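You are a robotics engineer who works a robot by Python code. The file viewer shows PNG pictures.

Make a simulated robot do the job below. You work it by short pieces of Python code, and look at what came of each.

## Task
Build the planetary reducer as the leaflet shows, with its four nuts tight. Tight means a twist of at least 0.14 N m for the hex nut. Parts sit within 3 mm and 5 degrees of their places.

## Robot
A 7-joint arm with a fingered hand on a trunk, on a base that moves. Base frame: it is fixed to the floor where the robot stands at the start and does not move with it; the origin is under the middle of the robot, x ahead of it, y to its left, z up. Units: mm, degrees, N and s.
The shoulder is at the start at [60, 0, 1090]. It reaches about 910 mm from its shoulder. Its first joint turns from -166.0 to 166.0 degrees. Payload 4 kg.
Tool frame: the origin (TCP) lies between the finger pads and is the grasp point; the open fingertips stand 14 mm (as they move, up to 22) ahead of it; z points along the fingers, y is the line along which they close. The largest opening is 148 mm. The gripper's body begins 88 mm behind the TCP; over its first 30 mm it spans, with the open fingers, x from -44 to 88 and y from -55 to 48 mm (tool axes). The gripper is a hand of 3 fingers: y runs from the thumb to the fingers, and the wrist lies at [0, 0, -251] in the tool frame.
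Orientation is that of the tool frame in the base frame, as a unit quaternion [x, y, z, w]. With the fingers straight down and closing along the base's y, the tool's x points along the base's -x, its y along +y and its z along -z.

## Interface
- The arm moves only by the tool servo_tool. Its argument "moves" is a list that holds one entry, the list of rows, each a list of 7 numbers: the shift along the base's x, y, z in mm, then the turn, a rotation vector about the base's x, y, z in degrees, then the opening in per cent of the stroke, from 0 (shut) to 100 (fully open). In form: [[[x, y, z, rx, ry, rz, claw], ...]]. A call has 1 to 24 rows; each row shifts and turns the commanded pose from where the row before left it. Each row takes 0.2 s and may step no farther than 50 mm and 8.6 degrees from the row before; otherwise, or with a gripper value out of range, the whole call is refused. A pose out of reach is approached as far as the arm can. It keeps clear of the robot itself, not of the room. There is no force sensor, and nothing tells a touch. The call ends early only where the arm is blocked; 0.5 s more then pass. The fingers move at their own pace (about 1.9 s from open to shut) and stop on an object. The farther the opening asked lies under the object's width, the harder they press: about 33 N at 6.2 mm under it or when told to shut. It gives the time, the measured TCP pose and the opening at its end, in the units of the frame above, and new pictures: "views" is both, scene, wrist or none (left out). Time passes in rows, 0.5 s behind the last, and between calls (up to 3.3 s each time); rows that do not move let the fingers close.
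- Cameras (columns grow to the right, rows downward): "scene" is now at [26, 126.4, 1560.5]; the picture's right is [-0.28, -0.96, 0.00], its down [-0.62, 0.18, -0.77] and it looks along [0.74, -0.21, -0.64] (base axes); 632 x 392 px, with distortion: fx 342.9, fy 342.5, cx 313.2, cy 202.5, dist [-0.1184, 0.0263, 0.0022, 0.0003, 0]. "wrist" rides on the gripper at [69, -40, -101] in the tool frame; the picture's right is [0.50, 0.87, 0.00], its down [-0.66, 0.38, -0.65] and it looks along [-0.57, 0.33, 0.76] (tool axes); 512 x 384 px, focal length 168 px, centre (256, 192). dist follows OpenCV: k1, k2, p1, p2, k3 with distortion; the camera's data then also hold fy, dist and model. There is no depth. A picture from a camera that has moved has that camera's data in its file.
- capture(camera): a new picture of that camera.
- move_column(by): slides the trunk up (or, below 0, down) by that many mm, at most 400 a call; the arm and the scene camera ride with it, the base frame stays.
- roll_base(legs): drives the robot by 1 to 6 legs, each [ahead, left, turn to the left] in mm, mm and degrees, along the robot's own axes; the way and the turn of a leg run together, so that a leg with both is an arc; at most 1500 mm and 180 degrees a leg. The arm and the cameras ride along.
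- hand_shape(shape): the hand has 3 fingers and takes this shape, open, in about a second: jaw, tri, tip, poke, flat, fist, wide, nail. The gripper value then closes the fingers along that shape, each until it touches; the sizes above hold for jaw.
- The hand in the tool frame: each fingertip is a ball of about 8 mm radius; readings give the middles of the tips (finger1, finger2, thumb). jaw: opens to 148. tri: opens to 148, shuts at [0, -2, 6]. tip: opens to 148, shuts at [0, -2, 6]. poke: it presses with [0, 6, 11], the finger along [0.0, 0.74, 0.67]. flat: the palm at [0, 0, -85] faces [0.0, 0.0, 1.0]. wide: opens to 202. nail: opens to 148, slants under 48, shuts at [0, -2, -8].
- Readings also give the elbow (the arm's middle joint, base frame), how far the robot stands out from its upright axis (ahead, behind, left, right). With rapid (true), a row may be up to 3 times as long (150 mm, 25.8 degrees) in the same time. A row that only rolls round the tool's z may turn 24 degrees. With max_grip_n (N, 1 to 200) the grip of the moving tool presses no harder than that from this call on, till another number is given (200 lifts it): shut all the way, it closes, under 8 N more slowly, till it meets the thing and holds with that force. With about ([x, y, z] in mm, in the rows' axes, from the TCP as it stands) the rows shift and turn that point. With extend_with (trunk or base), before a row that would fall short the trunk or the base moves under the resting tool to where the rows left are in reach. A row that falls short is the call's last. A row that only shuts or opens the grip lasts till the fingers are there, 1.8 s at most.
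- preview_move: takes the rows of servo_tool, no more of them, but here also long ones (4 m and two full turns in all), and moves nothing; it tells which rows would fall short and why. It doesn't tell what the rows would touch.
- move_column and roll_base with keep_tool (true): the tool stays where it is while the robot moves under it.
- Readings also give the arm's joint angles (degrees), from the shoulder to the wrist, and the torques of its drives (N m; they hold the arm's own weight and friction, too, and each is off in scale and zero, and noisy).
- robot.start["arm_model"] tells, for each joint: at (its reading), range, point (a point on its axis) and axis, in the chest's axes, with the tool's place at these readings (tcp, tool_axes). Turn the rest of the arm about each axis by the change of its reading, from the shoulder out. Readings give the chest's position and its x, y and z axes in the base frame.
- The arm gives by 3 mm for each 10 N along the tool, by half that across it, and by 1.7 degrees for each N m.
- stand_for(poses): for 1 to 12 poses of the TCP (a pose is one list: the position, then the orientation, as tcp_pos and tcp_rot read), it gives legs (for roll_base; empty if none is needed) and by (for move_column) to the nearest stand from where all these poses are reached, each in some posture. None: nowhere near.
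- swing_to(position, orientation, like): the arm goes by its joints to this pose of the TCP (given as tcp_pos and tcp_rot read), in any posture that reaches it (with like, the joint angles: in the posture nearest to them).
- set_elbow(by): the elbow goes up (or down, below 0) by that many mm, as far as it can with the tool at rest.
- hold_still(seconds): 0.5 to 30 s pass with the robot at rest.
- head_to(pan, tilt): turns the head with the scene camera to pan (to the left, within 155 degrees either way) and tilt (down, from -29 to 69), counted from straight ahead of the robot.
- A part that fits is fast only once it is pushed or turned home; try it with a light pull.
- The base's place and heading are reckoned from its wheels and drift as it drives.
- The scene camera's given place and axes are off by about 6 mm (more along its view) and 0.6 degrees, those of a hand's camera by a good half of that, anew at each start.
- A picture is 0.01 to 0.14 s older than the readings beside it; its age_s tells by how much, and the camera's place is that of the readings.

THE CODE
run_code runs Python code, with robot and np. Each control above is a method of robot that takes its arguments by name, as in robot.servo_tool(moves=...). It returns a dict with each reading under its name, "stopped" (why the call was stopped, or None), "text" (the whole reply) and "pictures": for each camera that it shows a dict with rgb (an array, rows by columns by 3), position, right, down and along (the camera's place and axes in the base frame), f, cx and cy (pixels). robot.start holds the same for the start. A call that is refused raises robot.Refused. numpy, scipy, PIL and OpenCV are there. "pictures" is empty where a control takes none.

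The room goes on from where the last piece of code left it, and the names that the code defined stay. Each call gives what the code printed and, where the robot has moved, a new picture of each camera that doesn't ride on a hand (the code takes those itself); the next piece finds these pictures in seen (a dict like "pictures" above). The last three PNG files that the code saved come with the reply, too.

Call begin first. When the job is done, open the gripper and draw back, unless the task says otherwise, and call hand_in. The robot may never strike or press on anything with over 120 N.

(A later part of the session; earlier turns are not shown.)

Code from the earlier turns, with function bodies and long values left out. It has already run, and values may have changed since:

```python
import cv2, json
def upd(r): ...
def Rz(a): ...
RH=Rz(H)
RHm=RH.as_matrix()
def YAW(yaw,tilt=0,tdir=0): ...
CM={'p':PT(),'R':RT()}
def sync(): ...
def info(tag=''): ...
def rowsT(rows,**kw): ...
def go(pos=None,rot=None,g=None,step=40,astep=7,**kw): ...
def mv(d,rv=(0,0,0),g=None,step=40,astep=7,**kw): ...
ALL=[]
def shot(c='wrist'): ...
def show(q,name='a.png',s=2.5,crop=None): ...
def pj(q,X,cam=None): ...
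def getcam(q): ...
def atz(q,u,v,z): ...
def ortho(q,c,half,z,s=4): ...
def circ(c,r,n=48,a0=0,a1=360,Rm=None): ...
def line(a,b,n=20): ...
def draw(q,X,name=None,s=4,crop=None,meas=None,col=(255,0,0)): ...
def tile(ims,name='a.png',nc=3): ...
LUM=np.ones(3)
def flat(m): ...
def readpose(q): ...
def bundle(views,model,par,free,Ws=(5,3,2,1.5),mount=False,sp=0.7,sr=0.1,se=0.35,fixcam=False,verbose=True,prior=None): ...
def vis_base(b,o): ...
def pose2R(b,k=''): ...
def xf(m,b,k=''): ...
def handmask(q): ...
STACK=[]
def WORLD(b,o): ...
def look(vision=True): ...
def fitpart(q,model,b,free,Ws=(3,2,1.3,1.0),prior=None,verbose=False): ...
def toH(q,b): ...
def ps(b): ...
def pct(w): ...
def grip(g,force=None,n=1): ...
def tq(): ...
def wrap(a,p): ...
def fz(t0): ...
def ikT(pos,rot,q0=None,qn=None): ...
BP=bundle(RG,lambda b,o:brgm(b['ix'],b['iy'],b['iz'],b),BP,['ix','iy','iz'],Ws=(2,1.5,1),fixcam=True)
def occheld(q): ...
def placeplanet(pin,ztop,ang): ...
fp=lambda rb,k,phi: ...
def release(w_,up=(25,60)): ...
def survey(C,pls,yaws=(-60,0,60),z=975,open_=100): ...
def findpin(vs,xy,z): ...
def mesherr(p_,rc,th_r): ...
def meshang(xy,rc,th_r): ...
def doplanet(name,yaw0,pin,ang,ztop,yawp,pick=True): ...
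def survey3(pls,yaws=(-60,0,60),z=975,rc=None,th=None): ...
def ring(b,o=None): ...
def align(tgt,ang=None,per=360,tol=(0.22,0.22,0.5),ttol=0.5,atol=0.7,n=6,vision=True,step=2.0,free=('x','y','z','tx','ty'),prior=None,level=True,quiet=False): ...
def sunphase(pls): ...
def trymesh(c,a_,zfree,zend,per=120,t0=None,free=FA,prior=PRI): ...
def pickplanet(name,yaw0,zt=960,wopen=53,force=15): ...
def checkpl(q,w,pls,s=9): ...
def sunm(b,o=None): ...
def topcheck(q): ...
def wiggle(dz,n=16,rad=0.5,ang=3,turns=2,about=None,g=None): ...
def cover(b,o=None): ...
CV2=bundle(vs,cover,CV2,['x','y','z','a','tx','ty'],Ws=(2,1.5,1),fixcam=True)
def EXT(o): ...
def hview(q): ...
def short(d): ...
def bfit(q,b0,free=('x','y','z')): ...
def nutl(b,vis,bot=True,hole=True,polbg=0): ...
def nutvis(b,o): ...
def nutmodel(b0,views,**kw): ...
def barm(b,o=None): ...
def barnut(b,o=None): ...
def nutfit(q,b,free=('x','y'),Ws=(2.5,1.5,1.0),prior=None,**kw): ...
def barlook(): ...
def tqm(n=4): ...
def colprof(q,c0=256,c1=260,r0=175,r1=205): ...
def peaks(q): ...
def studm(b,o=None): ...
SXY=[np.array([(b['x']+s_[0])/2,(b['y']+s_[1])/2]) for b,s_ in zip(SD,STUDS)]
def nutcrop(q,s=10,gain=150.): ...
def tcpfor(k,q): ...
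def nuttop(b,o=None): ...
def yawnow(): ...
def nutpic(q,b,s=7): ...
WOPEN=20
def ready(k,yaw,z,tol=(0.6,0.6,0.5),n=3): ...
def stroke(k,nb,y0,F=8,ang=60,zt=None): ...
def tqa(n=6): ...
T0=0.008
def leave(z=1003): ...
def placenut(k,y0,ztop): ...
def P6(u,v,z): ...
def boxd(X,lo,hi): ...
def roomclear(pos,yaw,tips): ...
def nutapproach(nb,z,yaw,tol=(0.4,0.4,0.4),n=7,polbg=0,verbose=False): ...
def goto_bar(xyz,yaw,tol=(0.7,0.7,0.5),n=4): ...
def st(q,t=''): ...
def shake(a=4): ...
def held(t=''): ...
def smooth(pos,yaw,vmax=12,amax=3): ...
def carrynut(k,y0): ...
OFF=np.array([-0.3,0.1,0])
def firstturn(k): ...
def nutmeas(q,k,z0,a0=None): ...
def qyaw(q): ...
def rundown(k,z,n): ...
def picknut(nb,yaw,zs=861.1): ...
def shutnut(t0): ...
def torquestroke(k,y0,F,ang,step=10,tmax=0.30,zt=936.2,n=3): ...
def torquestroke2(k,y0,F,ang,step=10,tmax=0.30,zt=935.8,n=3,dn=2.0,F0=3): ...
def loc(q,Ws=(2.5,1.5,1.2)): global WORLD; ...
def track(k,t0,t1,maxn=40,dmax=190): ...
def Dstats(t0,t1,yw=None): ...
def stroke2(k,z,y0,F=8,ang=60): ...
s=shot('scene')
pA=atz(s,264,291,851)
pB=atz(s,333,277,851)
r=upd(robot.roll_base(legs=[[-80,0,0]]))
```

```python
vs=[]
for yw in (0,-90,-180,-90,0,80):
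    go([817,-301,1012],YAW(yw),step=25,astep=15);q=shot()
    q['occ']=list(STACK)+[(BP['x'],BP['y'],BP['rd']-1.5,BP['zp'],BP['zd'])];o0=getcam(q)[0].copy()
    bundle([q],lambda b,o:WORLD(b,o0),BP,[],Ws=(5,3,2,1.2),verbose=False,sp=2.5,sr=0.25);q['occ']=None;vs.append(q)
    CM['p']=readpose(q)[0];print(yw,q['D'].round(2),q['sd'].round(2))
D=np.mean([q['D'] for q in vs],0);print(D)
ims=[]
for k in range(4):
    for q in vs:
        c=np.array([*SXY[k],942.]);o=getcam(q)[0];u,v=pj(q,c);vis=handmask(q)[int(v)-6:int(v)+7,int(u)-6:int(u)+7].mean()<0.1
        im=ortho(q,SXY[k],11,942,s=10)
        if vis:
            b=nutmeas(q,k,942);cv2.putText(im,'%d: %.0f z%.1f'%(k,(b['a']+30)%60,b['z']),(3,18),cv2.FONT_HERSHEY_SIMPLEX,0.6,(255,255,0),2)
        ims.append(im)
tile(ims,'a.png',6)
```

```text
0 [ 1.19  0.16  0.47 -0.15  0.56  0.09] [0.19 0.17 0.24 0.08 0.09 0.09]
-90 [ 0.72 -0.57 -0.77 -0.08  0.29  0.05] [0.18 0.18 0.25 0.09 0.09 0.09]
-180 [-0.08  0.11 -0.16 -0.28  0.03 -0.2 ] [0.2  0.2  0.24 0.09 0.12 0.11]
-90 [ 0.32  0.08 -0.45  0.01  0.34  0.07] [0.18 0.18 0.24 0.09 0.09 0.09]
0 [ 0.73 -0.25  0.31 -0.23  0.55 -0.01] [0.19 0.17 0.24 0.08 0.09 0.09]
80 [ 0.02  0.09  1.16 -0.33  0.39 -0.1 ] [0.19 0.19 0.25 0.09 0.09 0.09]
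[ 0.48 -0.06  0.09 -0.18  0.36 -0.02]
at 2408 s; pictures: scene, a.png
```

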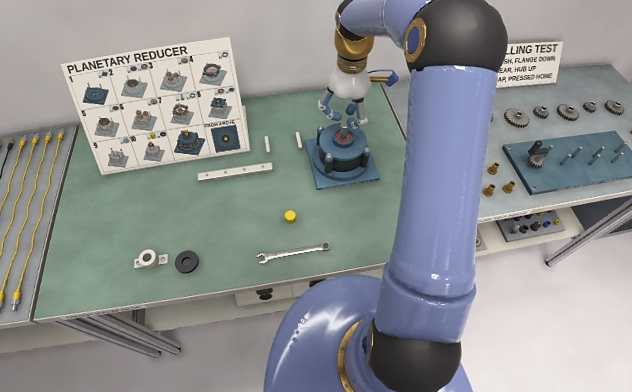

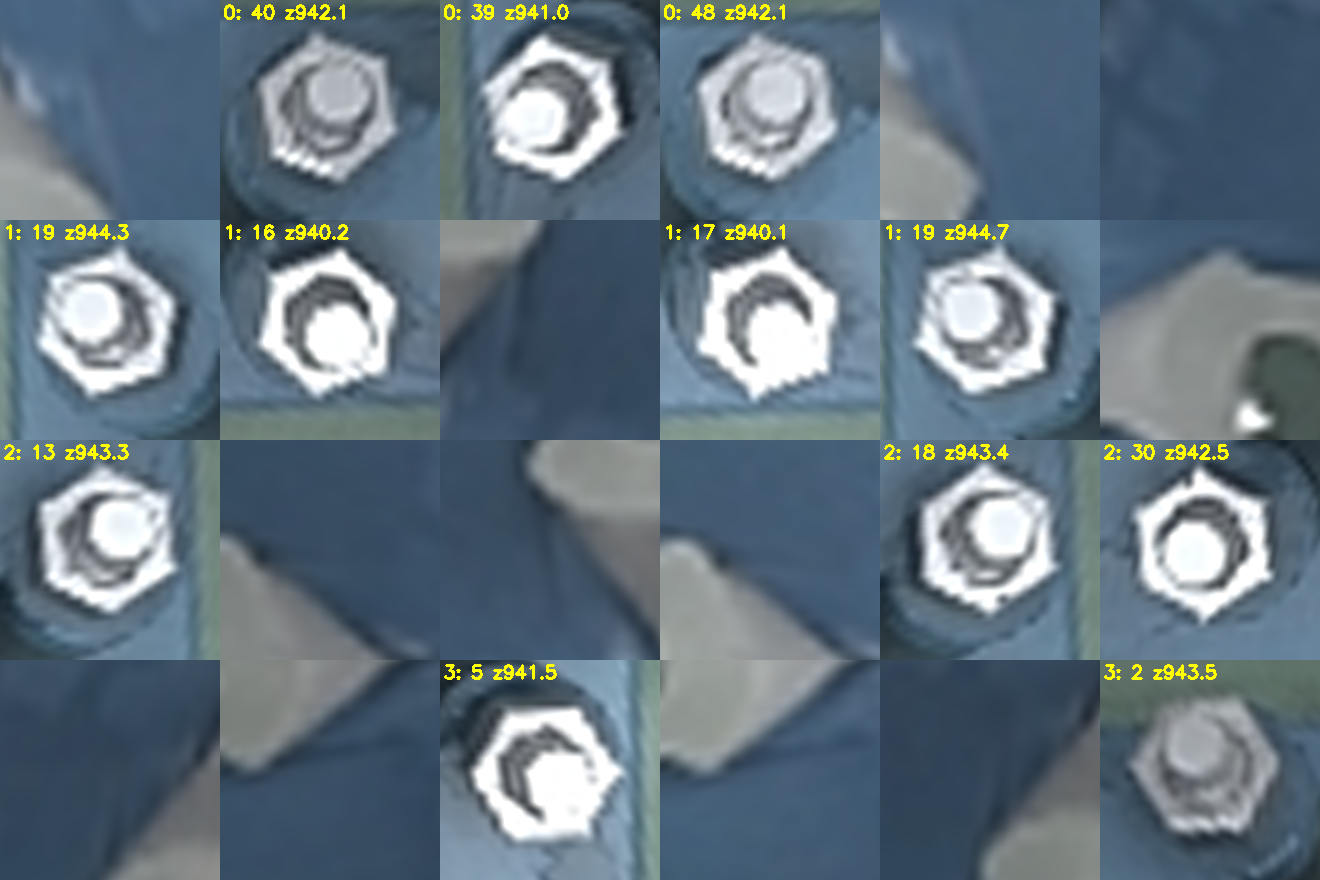

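```python
def sheet(k,t0,t1,name,n=32,dmax=200):
    ims=[]
    for q_ in track(k,t0,t1,n,dmax):
        b=nutmeas(q_,k,942);im=ortho(q_,[*SXY[k]],11,942,s=10)
        cv2.putText(im,'%d %.0f'%(q_['r']['clock'],(b['a']+30)%60),(3,18),cv2.FONT_HERSHEY_SIMPLEX,0.6,(255,255,0),2);ims.append(im)
    tile(ims,name,8)
sheet(3,1760,2410,'a.png',40)
sheet(1,2150,2410,'b.png',16)
def both(b,o=None): return vis_base(BP,OV[int(np.argmin([np.linalg.norm(o-x) for x in OV]))])+[e for e in cover(b) if e[3]!='hole']
for nm,vv in (('now',vs),('before nuts',[ALL[i] for i in (623,624,625,626,627)])):
    vv=[dict(q_) for q_ in vv]
    for q_ in vv: q_['occ']=list(STACK)+[(BP['x'],BP['y'],BP['rd']-1.5,BP['zp'],BP['zd'])]
    OV=[getcam(q_)[0] for q_ in vv];print(nm)
    c=bundle(vv,both,{k:v for k,v in CV2.items() if k!='vs'},['x','y','z','a','tx','ty'],Ws=(2,1.5,1.2),sp=1.0,sr=0.07);print(np.mean([q_['D'] for q_ in vv],0).round(2))
    if nm=='now': CVn=c
```

```text
now
x=816.75(0.06) y=-301.55(0.06) z=935.74(0.16) a=1.53(0.09) tx=-0.24(0.13) ty=-0.18(0.13) | n,med [247.83   0.23]
[-0.67 -0.62  0.44 -0.01  0.01 -0.01]
before nuts
x=817.69(0.06) y=-300.99(0.06) z=935.54(0.15) a=1.49(0.07) tx=0.02(0.11) ty=-0.07(0.12) | n,med [291.6    0.18]
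[-0.56 -0.42  0.26 -0.01  0.01  0.01]
at 2408 s; pictures: a.png, b.png
```

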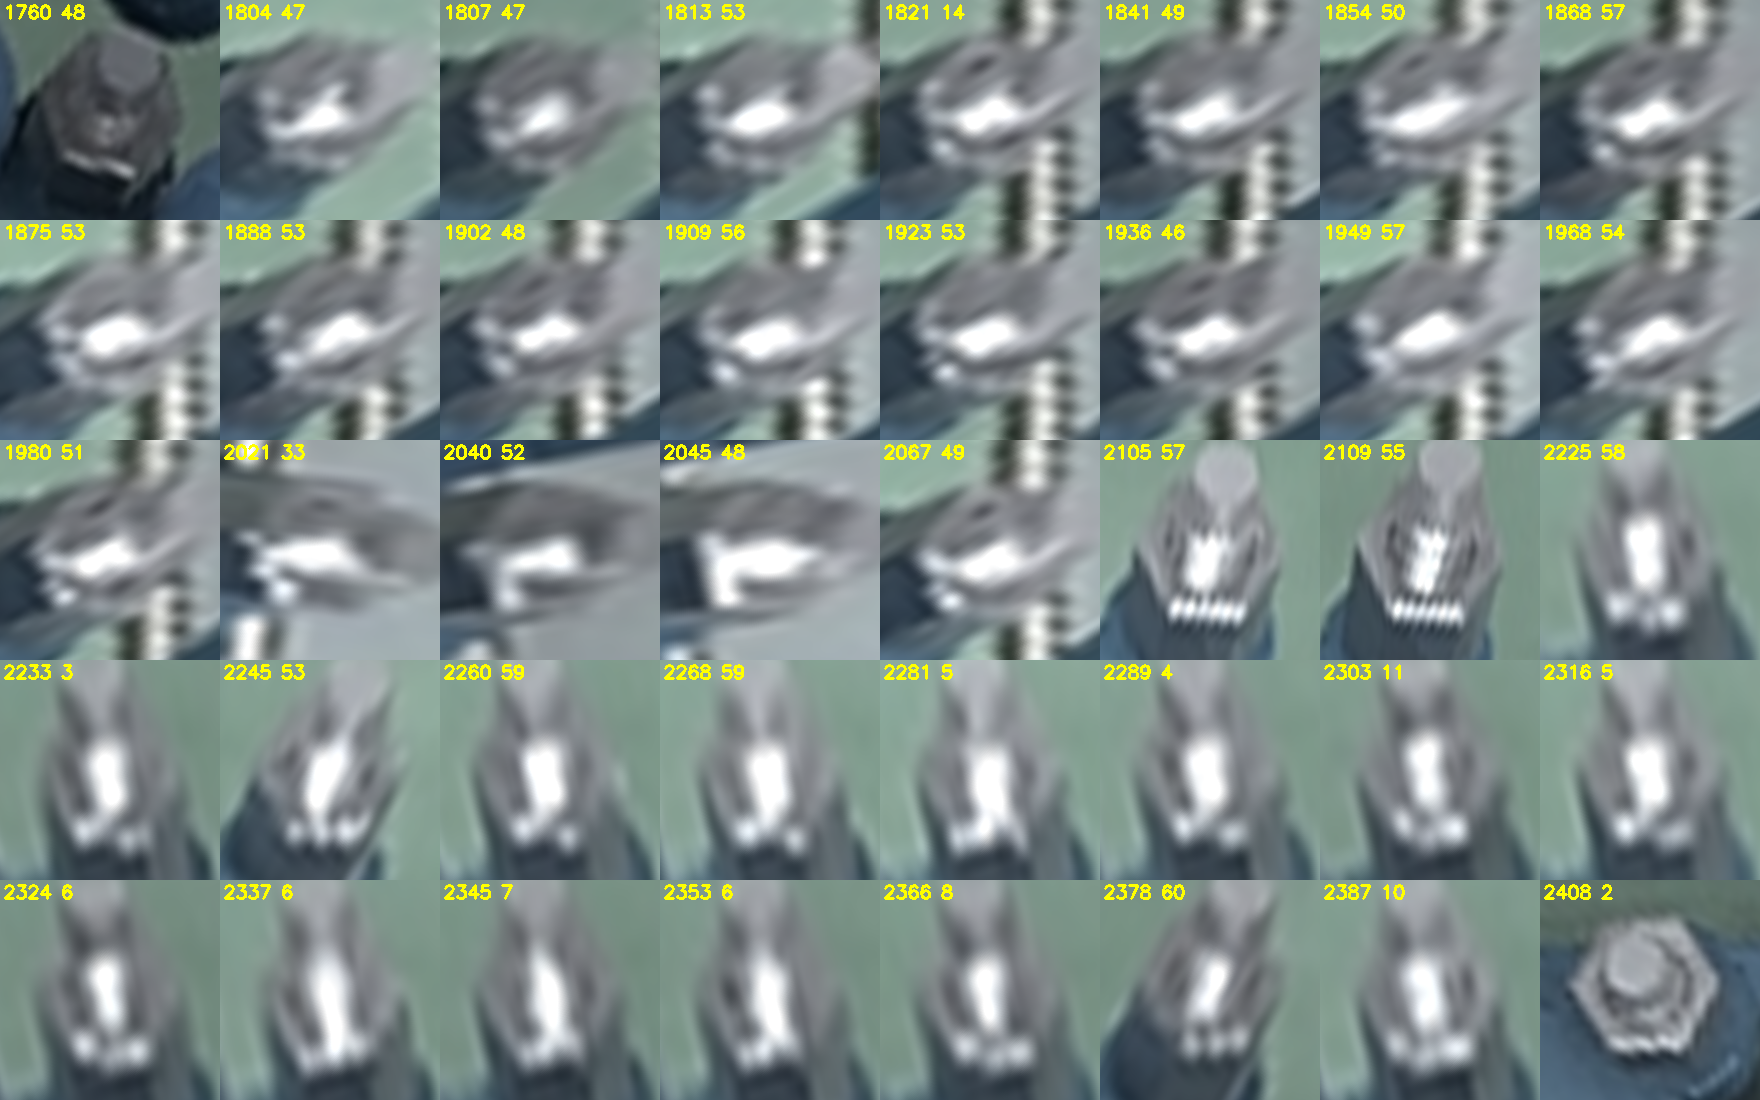

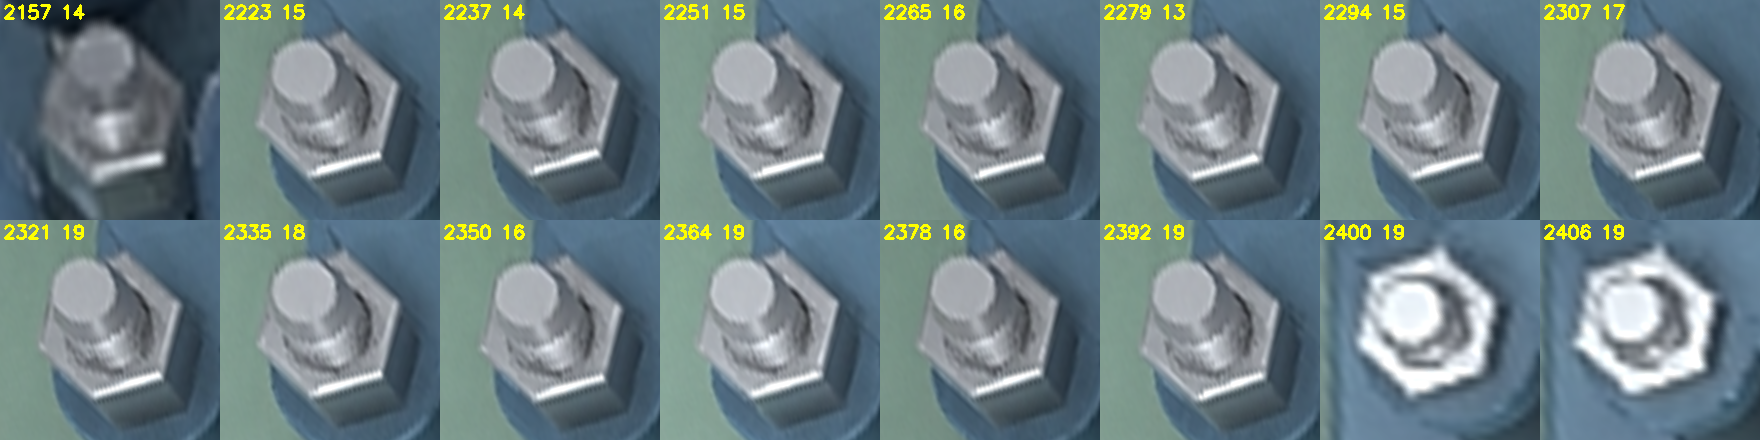

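```python
CV2.update({k:CVn[k] for k in('x','y','z','a')});CV2['z']=935.6
OFF=OFF-np.array([-0.6,-0.55,0.35]);sync()
go([700,-200,1020],YAW(0),step=30,astep=10)
grip(pct(46),200,1)
go([572,-128,960],YAW(0),step=25)
go([572,-128,900],YAW(0),step=15);info()
q=look(False);SV=[q]
show(q,'a.png',s=3.7)
```

```text
Traceback (most recent call last):
  File "code188", line 3, in <module>
    go([700,-200,1020],YAW(0),step=30,astep=10)
    ~~^^^^^^^^^^^^^^^^^^^^^^^^^^^^^^^^^^^^^^^^^
  File "code24", line 37, in go
    return rowsT(mkrows(d,rv,g,step,astep),**kw)
  File "code24", line 23, in rowsT
    out=upd(robot.servo_tool(moves=[rb],**k2))
            ~~~~~~~~~~~~~~~~^^^^^^^^^^^^^^^^^
Refused: row 1 steps farther than a row can; nothing moved
at 2408 s; pictures: scene
```

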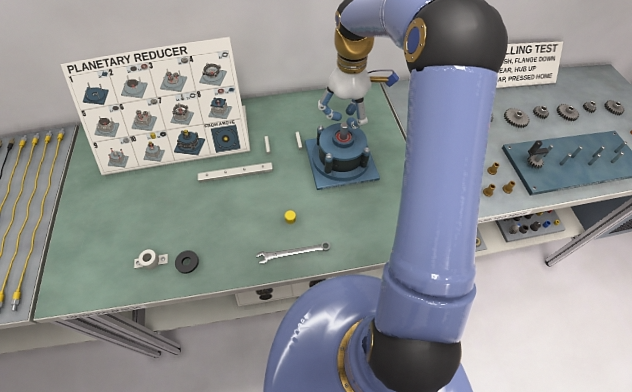

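```python
go([700,-200,1020],YAW(0),step=30,astep=8)
grip(pct(46),200,1)
go([572,-128,960],YAW(0),step=25)
go([572,-128,900],YAW(0),step=15);info()
q=look(False);SV=[q]
show(q,'a.png',s=3.7)
```

```text
grip 47.3 [[27.3, 15.0, -7.8], [-26.5, 14.6, -7.6], [0.2, -30.6, -7.5]]
 t 2414.9 cmd [ 572. -128.  900.] err [ 2.2  1.4 -0. ] rot err [ 0.04  0.11 -0.34] w 47.1 J [-18.7, 24.7, 5.9, 136.7, -6.9, 18.9, -29.4] cz 1153.9
at 2415 s; pictures: scene, a.png
```

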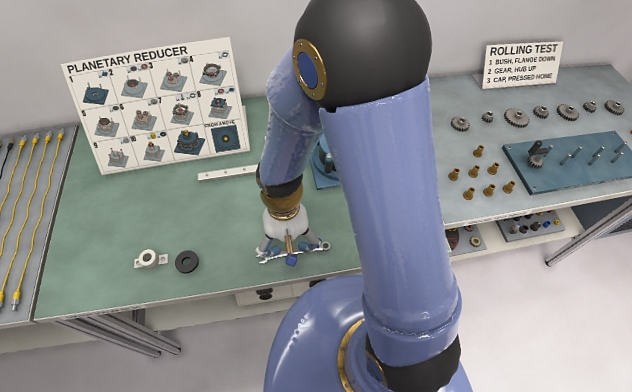

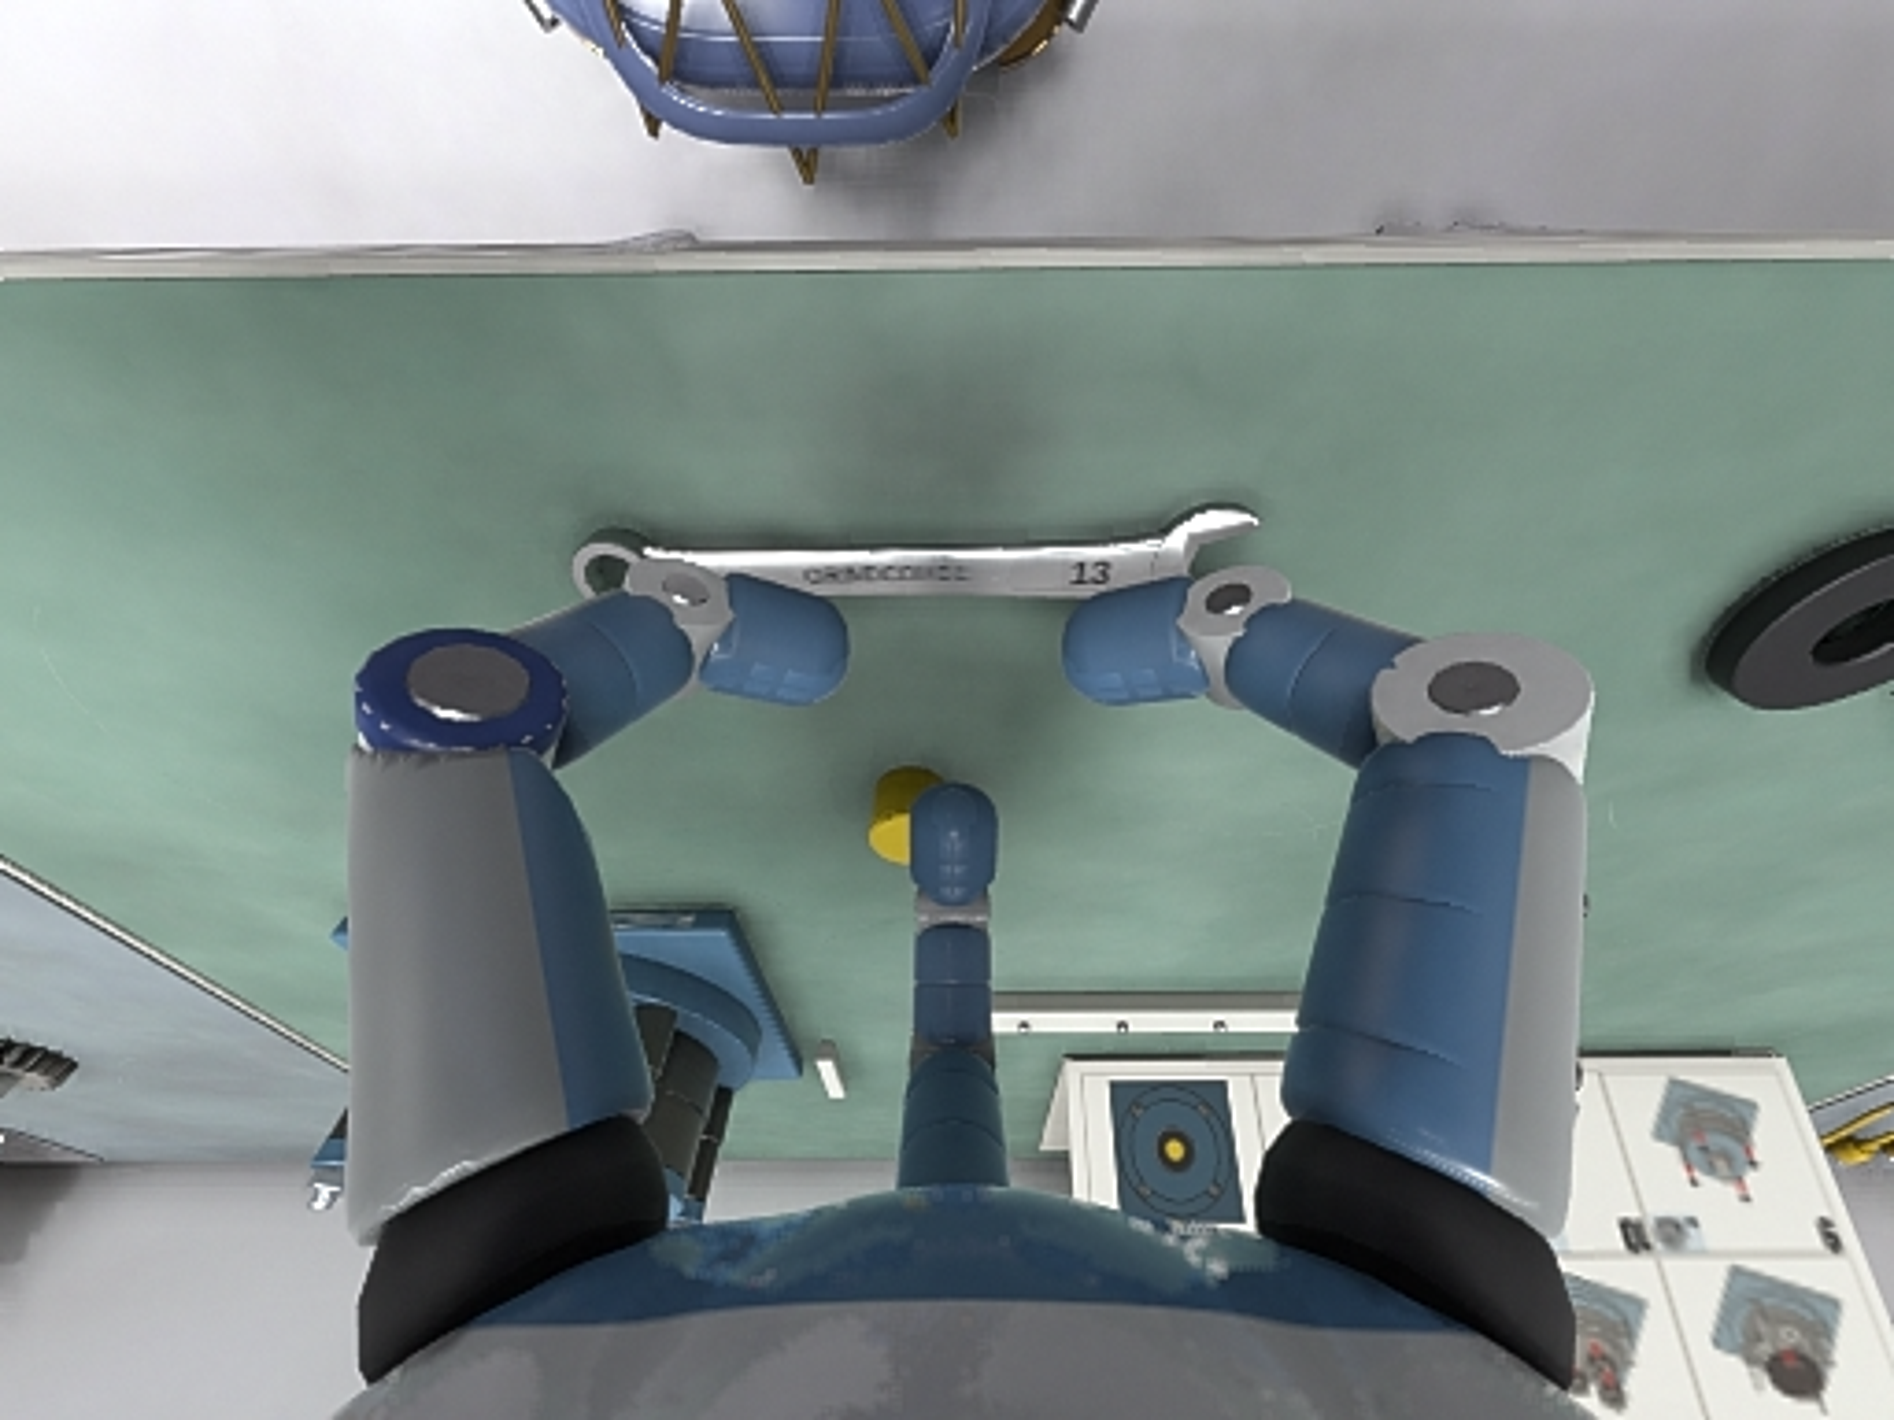

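```python
SV={}
for nm,c in (('open',(570,-52)),('ring',(574,-205))):
    SV[nm]=[]
    for yw in ((0,-90,60) if nm=='open' else (60,0,-90)):
        go([*c,880],YAW(yw),step=25,astep=8);SV[nm].append(look(False))
ims=[ortho(q_,c,26,853,s=12) for nm,c in (('open',(570,-52)),('ring',(574,-205))) for q_ in SV[nm]]
tile(ims,'a.png',3);info()
```

```text
t 2430.3 cmd [ 573.7 -205.   880.1] err [-0.4 -0.2  1.1] rot err [ 0.09 -0.01 -0.08] w 47.1 J [-21.5, 27.1, -12.6, 141.1, 25.6, 13.6, 15.1] cz 1154.4
at 2430 s; pictures: scene, a.png
```

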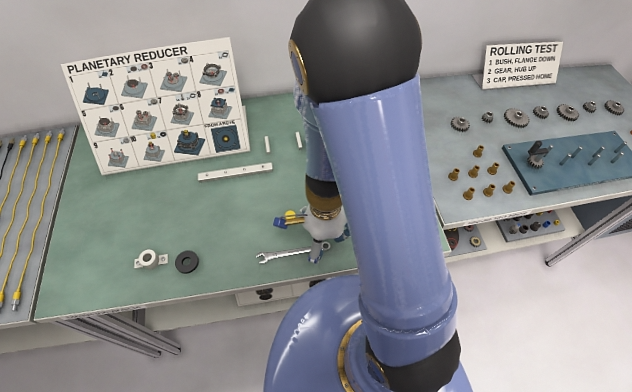

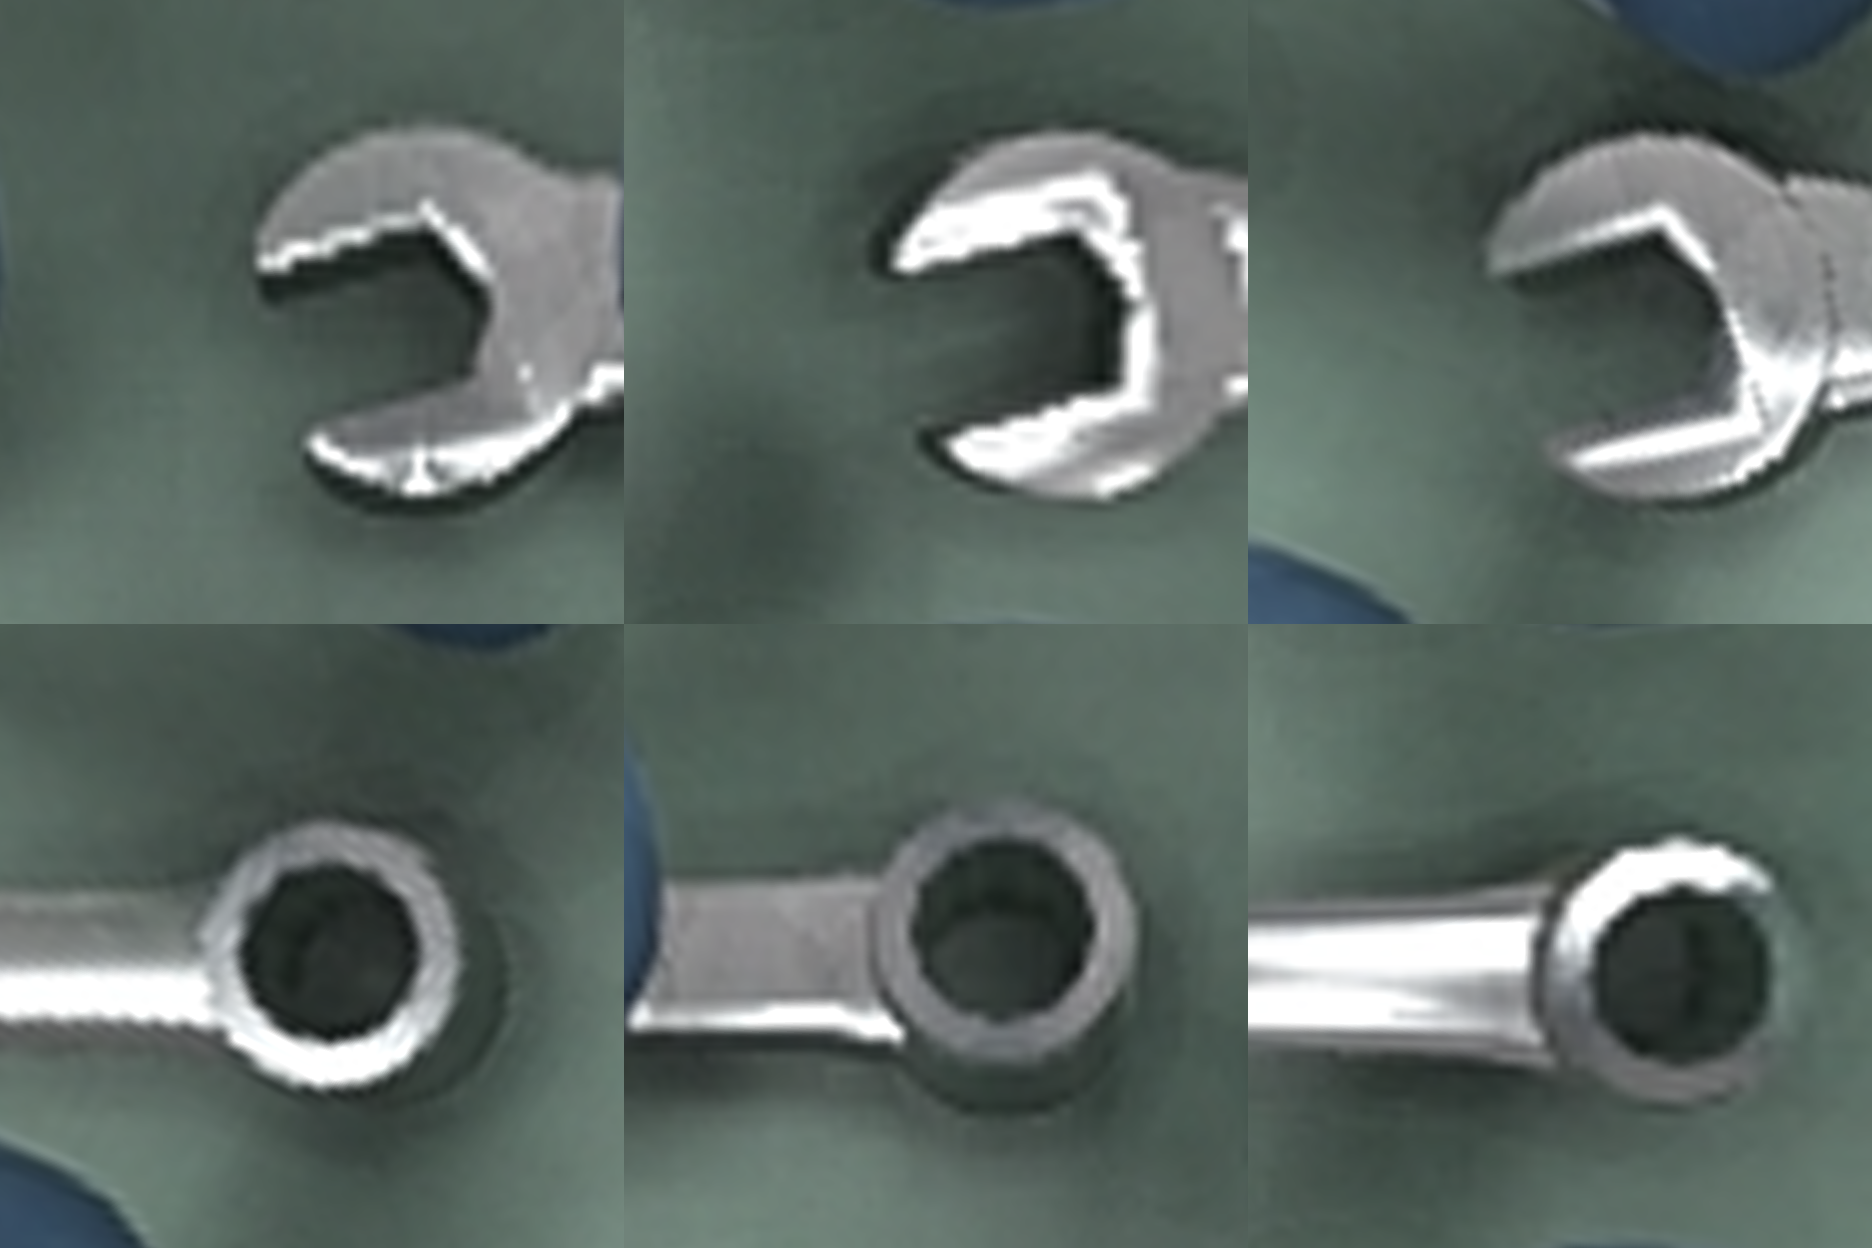

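```python
def spl(b):
    "origin: nut's centre in the jaw, on the head's top face; x: along the handle toward the jaw"
    Rj=Rz(b['ja']).as_matrix();w=b['jw']/2;P=lambda x,y:Rj@np.array([x,y,0.])
    e=w/np.sqrt(3);hc=P(b['hx'],b['hy']);Z=0*LUM
    out=[line(P(10,w),P(-e+1,w),9)+(-LUM,'j1'),line(P(-e+1,-w),P(10,-w),9)+(-LUM,'j2'),
         line(P(-e-0.5,w-0.9),P(-2*e+0.4,0.7),4)+(-LUM,'v'),line(P(-2*e+0.4,-0.7),P(-e-0.5,-w+0.9),4)+(-LUM,'v'),
         circ(hc,b['hr'],16,b['ja']+36,b['ja']+125)+(-LUM,'h'),circ(hc,b['hr'],18,b['ja']-150,b['ja']-36)+(-LUM,'h')]
    y0=b['sy'];L=b['L'];zs=b['zs']
    out+=[line([-24,y0+b['w0'],zs],[-L+24,y0+b['w1'],zs],36)+(-LUM,'s'),line([-L+24,y0-b['w1'],zs],[-24,y0-b['w0'],zs],36)+(-LUM,'s')]
    out+=[circ([-L,y0,b['zr']],b['rr'],18,50,310)+(-LUM,'r'),circ([-L,y0,b['zr']],b['ri'],16)+(LUM,'ri')]
    return out
def span(b,o=None): return xf(spl(b),b)
SP=dict(x=569.8,y=-59.6,z=854.,a=91.2,tx=0.,ty=0.,ja=14.,jw=13.5,hx=-1.8,hy=0.,hr=15.2,sy=-0.5,L=148.,zs=0.,w0=7.5,w1=6.,zr=4.,rr=11.,ri=7.5)
q0=[q_ for q_ in ALL if q_['cam']=='wrist' and abs(q_['r']['clock']-2414.9)<0.3][-1]
go([572,-100,890],YAW(-60),step=25,astep=8);qx=look(False)
go([572,-130,875],YAW(-60),step=15);qy=look(False)
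vv=SV['open']+SV['ring']+[q0,qx,qy]
SP=bundle(vv,span,SP,['x','y','z','a','L','zr'],Ws=(4,3,2),verbose=False)
SP=bundle(vv,span,SP,['x','y','z','a','ja','jw','hx','hy','hr','sy','L','zs','w0','w1','zr','rr','ri'],Ws=(2,1.5,1.2,1.0))
ims=[draw(q_,flat(span(SP))[0],None,s=9,crop=(226,140,296,205)) for q_ in vv[:6]]
tile(ims,'a.png',3);draw(qy,flat(span(SP))[0],'b.png',s=6,crop=(130,50,420,270));
```

```text
x=569.13(0.30) y=-59.61(0.33) z=855.58(0.45) a=90.10(0.07) ja=14.75(1.07) jw=14.63(0.19) hx=-1.32(0.19) hy=0.80(0.14) hr=14.74(0.06) sy=-1.47(0.19) L=150.96(0.45) zs=0.07(0.32) w0=6.97(0.07) w1=5.35(0.08) zr=3.39(0.31) rr=10.27(0.08) ri=7.19(0.07) | n,med [103.33   0.22]
at 2433 s; pictures: scene, a.png, b.png
```

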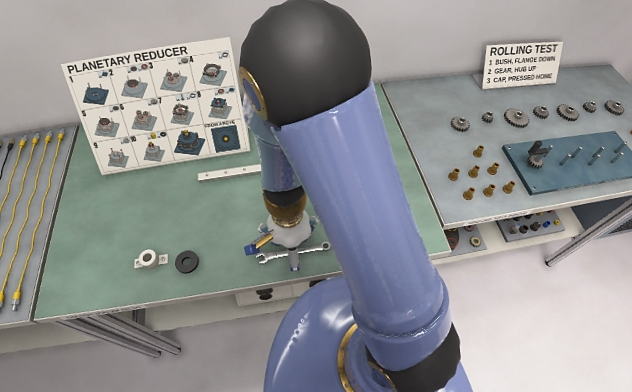

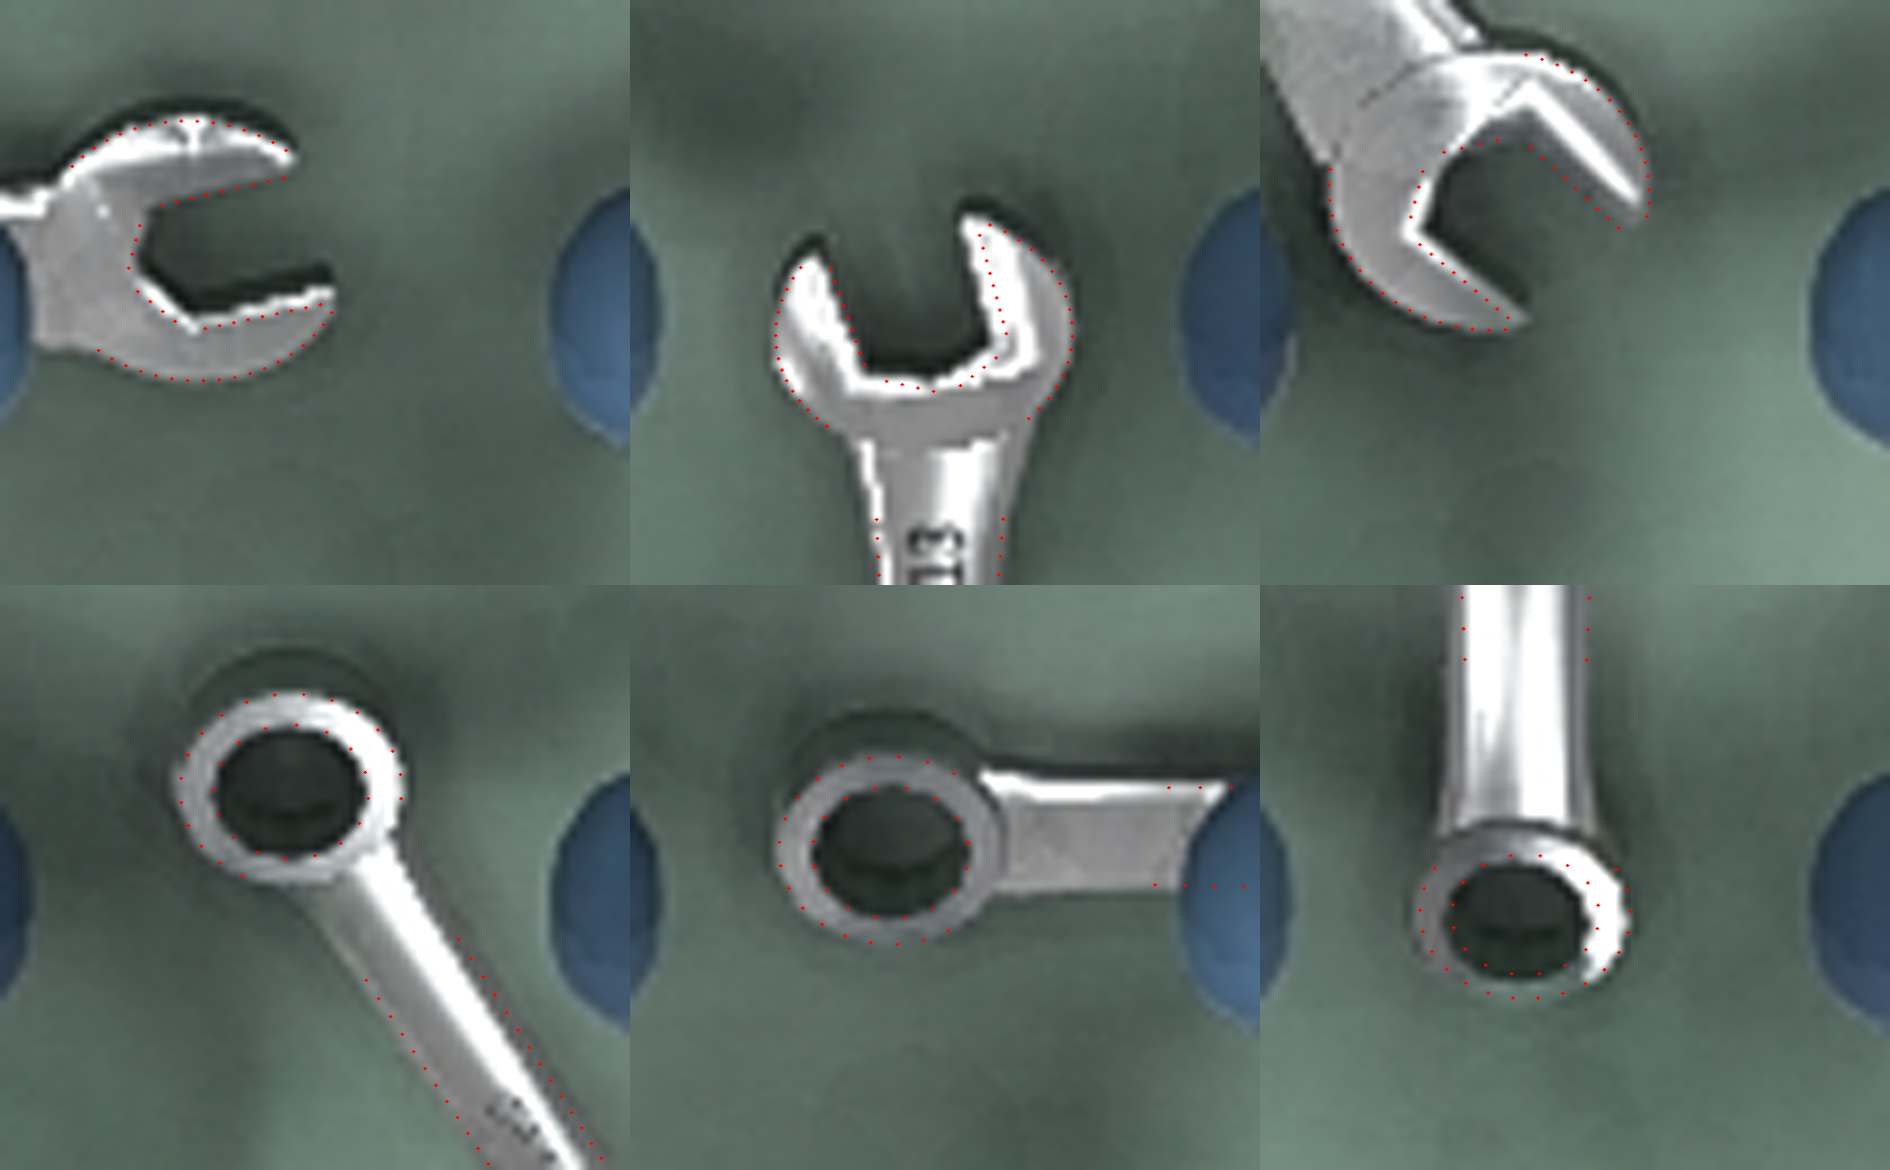

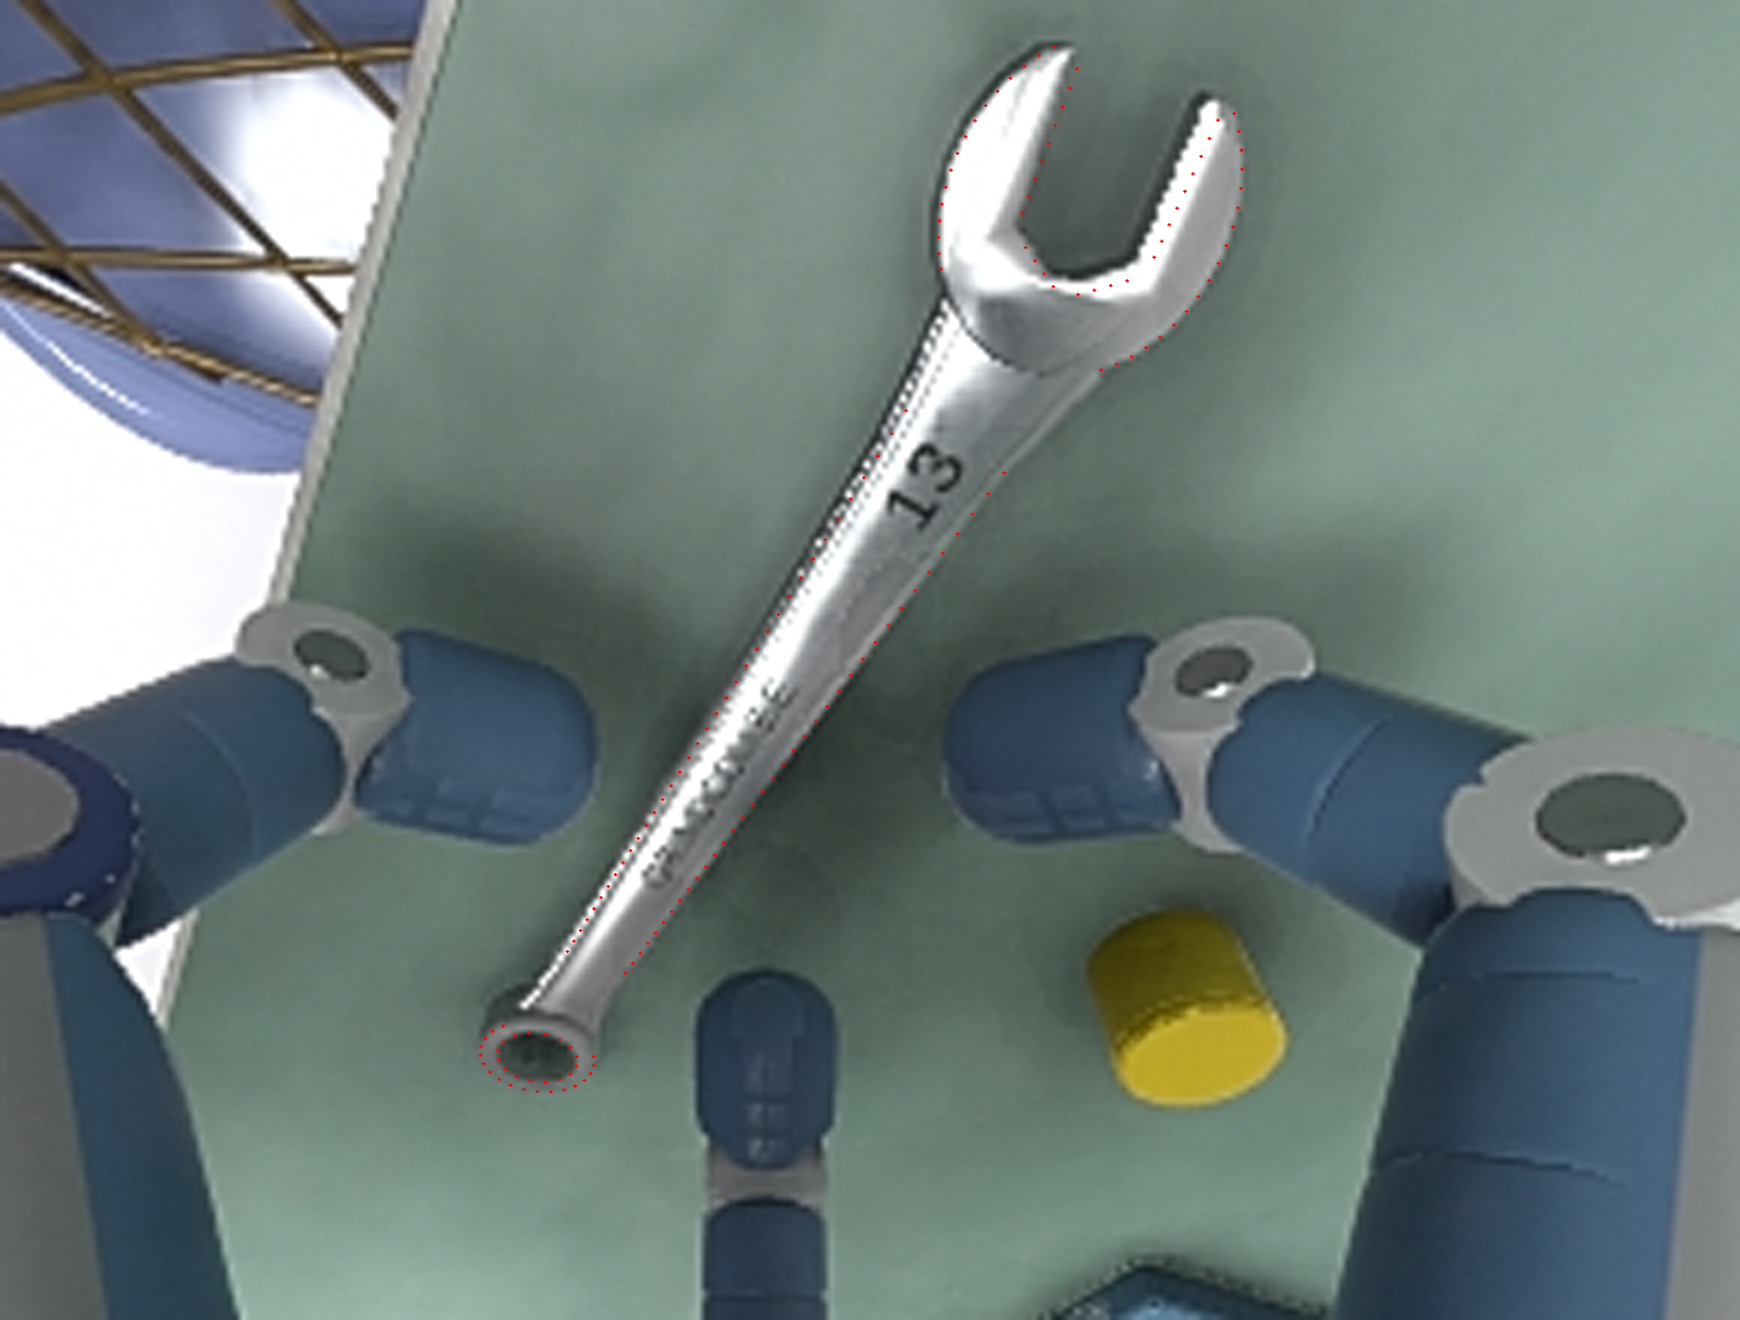

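```python
SP.update(jw=13.5,hy=0.)
SP=bundle(vv,span,SP,['x','y','z','a','hx','hr','sy','L','zs','w0','w1','zr'],Ws=(1.5,1.2,1.0));SPHOME=dict(SP)
def sppt(b,x,y=None): return np.array([b['x'],b['y'],b['z']])+pose2R(b)@[x,b['sy'] if y is None else y,0]
def spapproach(z,tol=(0.6,0.6,0.5),n=4):
    for i in range(n+1):
        q=look(False);b=fitpart(q,span,SP,['x','y','a'],Ws=(3,2,1.3,1));t=sppt(b,-69,b['sy']-4.1);e=np.array([t[0],t[1],z])-CM['p']
        er=(YAW(b['a']-150)*CM['R'].inv()).as_rotvec(degrees=True)
        if ((np.abs(e)<tol).all() and np.linalg.norm(er)<0.6) or i==n: break
        mv(np.where(np.abs(e)<1.5,0.7*e,e),er,step=3,astep=3)
    print('  ',i,e.round(2),er.round(2),ps(b));return q,b
grip(pct(40),200,1)
q,b=spapproach(861,tol=(1,1,1),n=2);t0_=tqa(2).mean(0)
q,b=spapproach(850.6)
for k in range(5):
    f=fz(t0_);print(CM['p'].round(1),f[:3].round(1))
    if f[2]>2.5: break
    mv([0,0,-0.8]);q=look(False)
im0=cv2.resize(q['rgb'][40:260,170:370],None,fx=4.5,fy=4.5,interpolation=cv2.INTER_CUBIC)
grip(0,5,2);q=look(False);b=fitpart(q,span,b,['x','y','a']);print(ps(b),fz(t0_)[:3].round(1));HB0=toH(q,b);print(ps(HB0))
im1=draw(q,flat(span(b))[0],None,s=4.5,crop=(170,40,370,260))
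tile([im0,im1],'a.png',2)
```

```text
x=568.61(0.28) y=-60.91(0.29) z=855.58(0.44) a=90.01(0.07) hx=-0.23(0.15) hr=14.74(0.06) sy=-2.11(0.16) L=149.76(0.38) zs=-0.03(0.33) w0=6.84(0.07) w1=5.40(0.08) zr=3.47(0.31) | n,med [102.11   0.22]
grip 39.0 [[23.1, 13.0, -9.0], [-22.9, 14.2, -8.2], [-0.3, -27.9, -8.3]]
   2 [ 0.48 -0.37 -0.54] [-0.02  0.02  0.16] xyz 569.53 -60.86 855.58 tilt 0.00 0.00 a 89.92
   4 [ 0.81  0.13 -0.7 ] [ 0.03 -0.06  0.11] xyz 569.30 -60.68 855.58 tilt 0.00 0.00 a 89.93
[ 574.6 -129.8  851.3] [-0.1  0.8 -1.1]
[ 573.9 -130.2  850.7] [ 0.2  0.5 -1. ]
[ 573.9 -130.2  850.7] [0.1 0.4 0.8]
[ 574.  -130.1  850.5] [-0.3 -0.2  1. ]
[ 574.  -130.   850.4] [ 0.8  0.2 -0.8]
grip 25.9 [[16.9, 10.2, -9.3], [-17.5, 9.4, -9.2], [0.4, -20.2, -8.1]]
xyz 568.42 -60.58 855.58 tilt 0.00 0.00 a 89.76 [0.3 0.6 2. ]
xyz -62.03 29.41 5.83 tilt 0.06 -0.09 a 149.90
at 2442 s; pictures: scene, a.png
```

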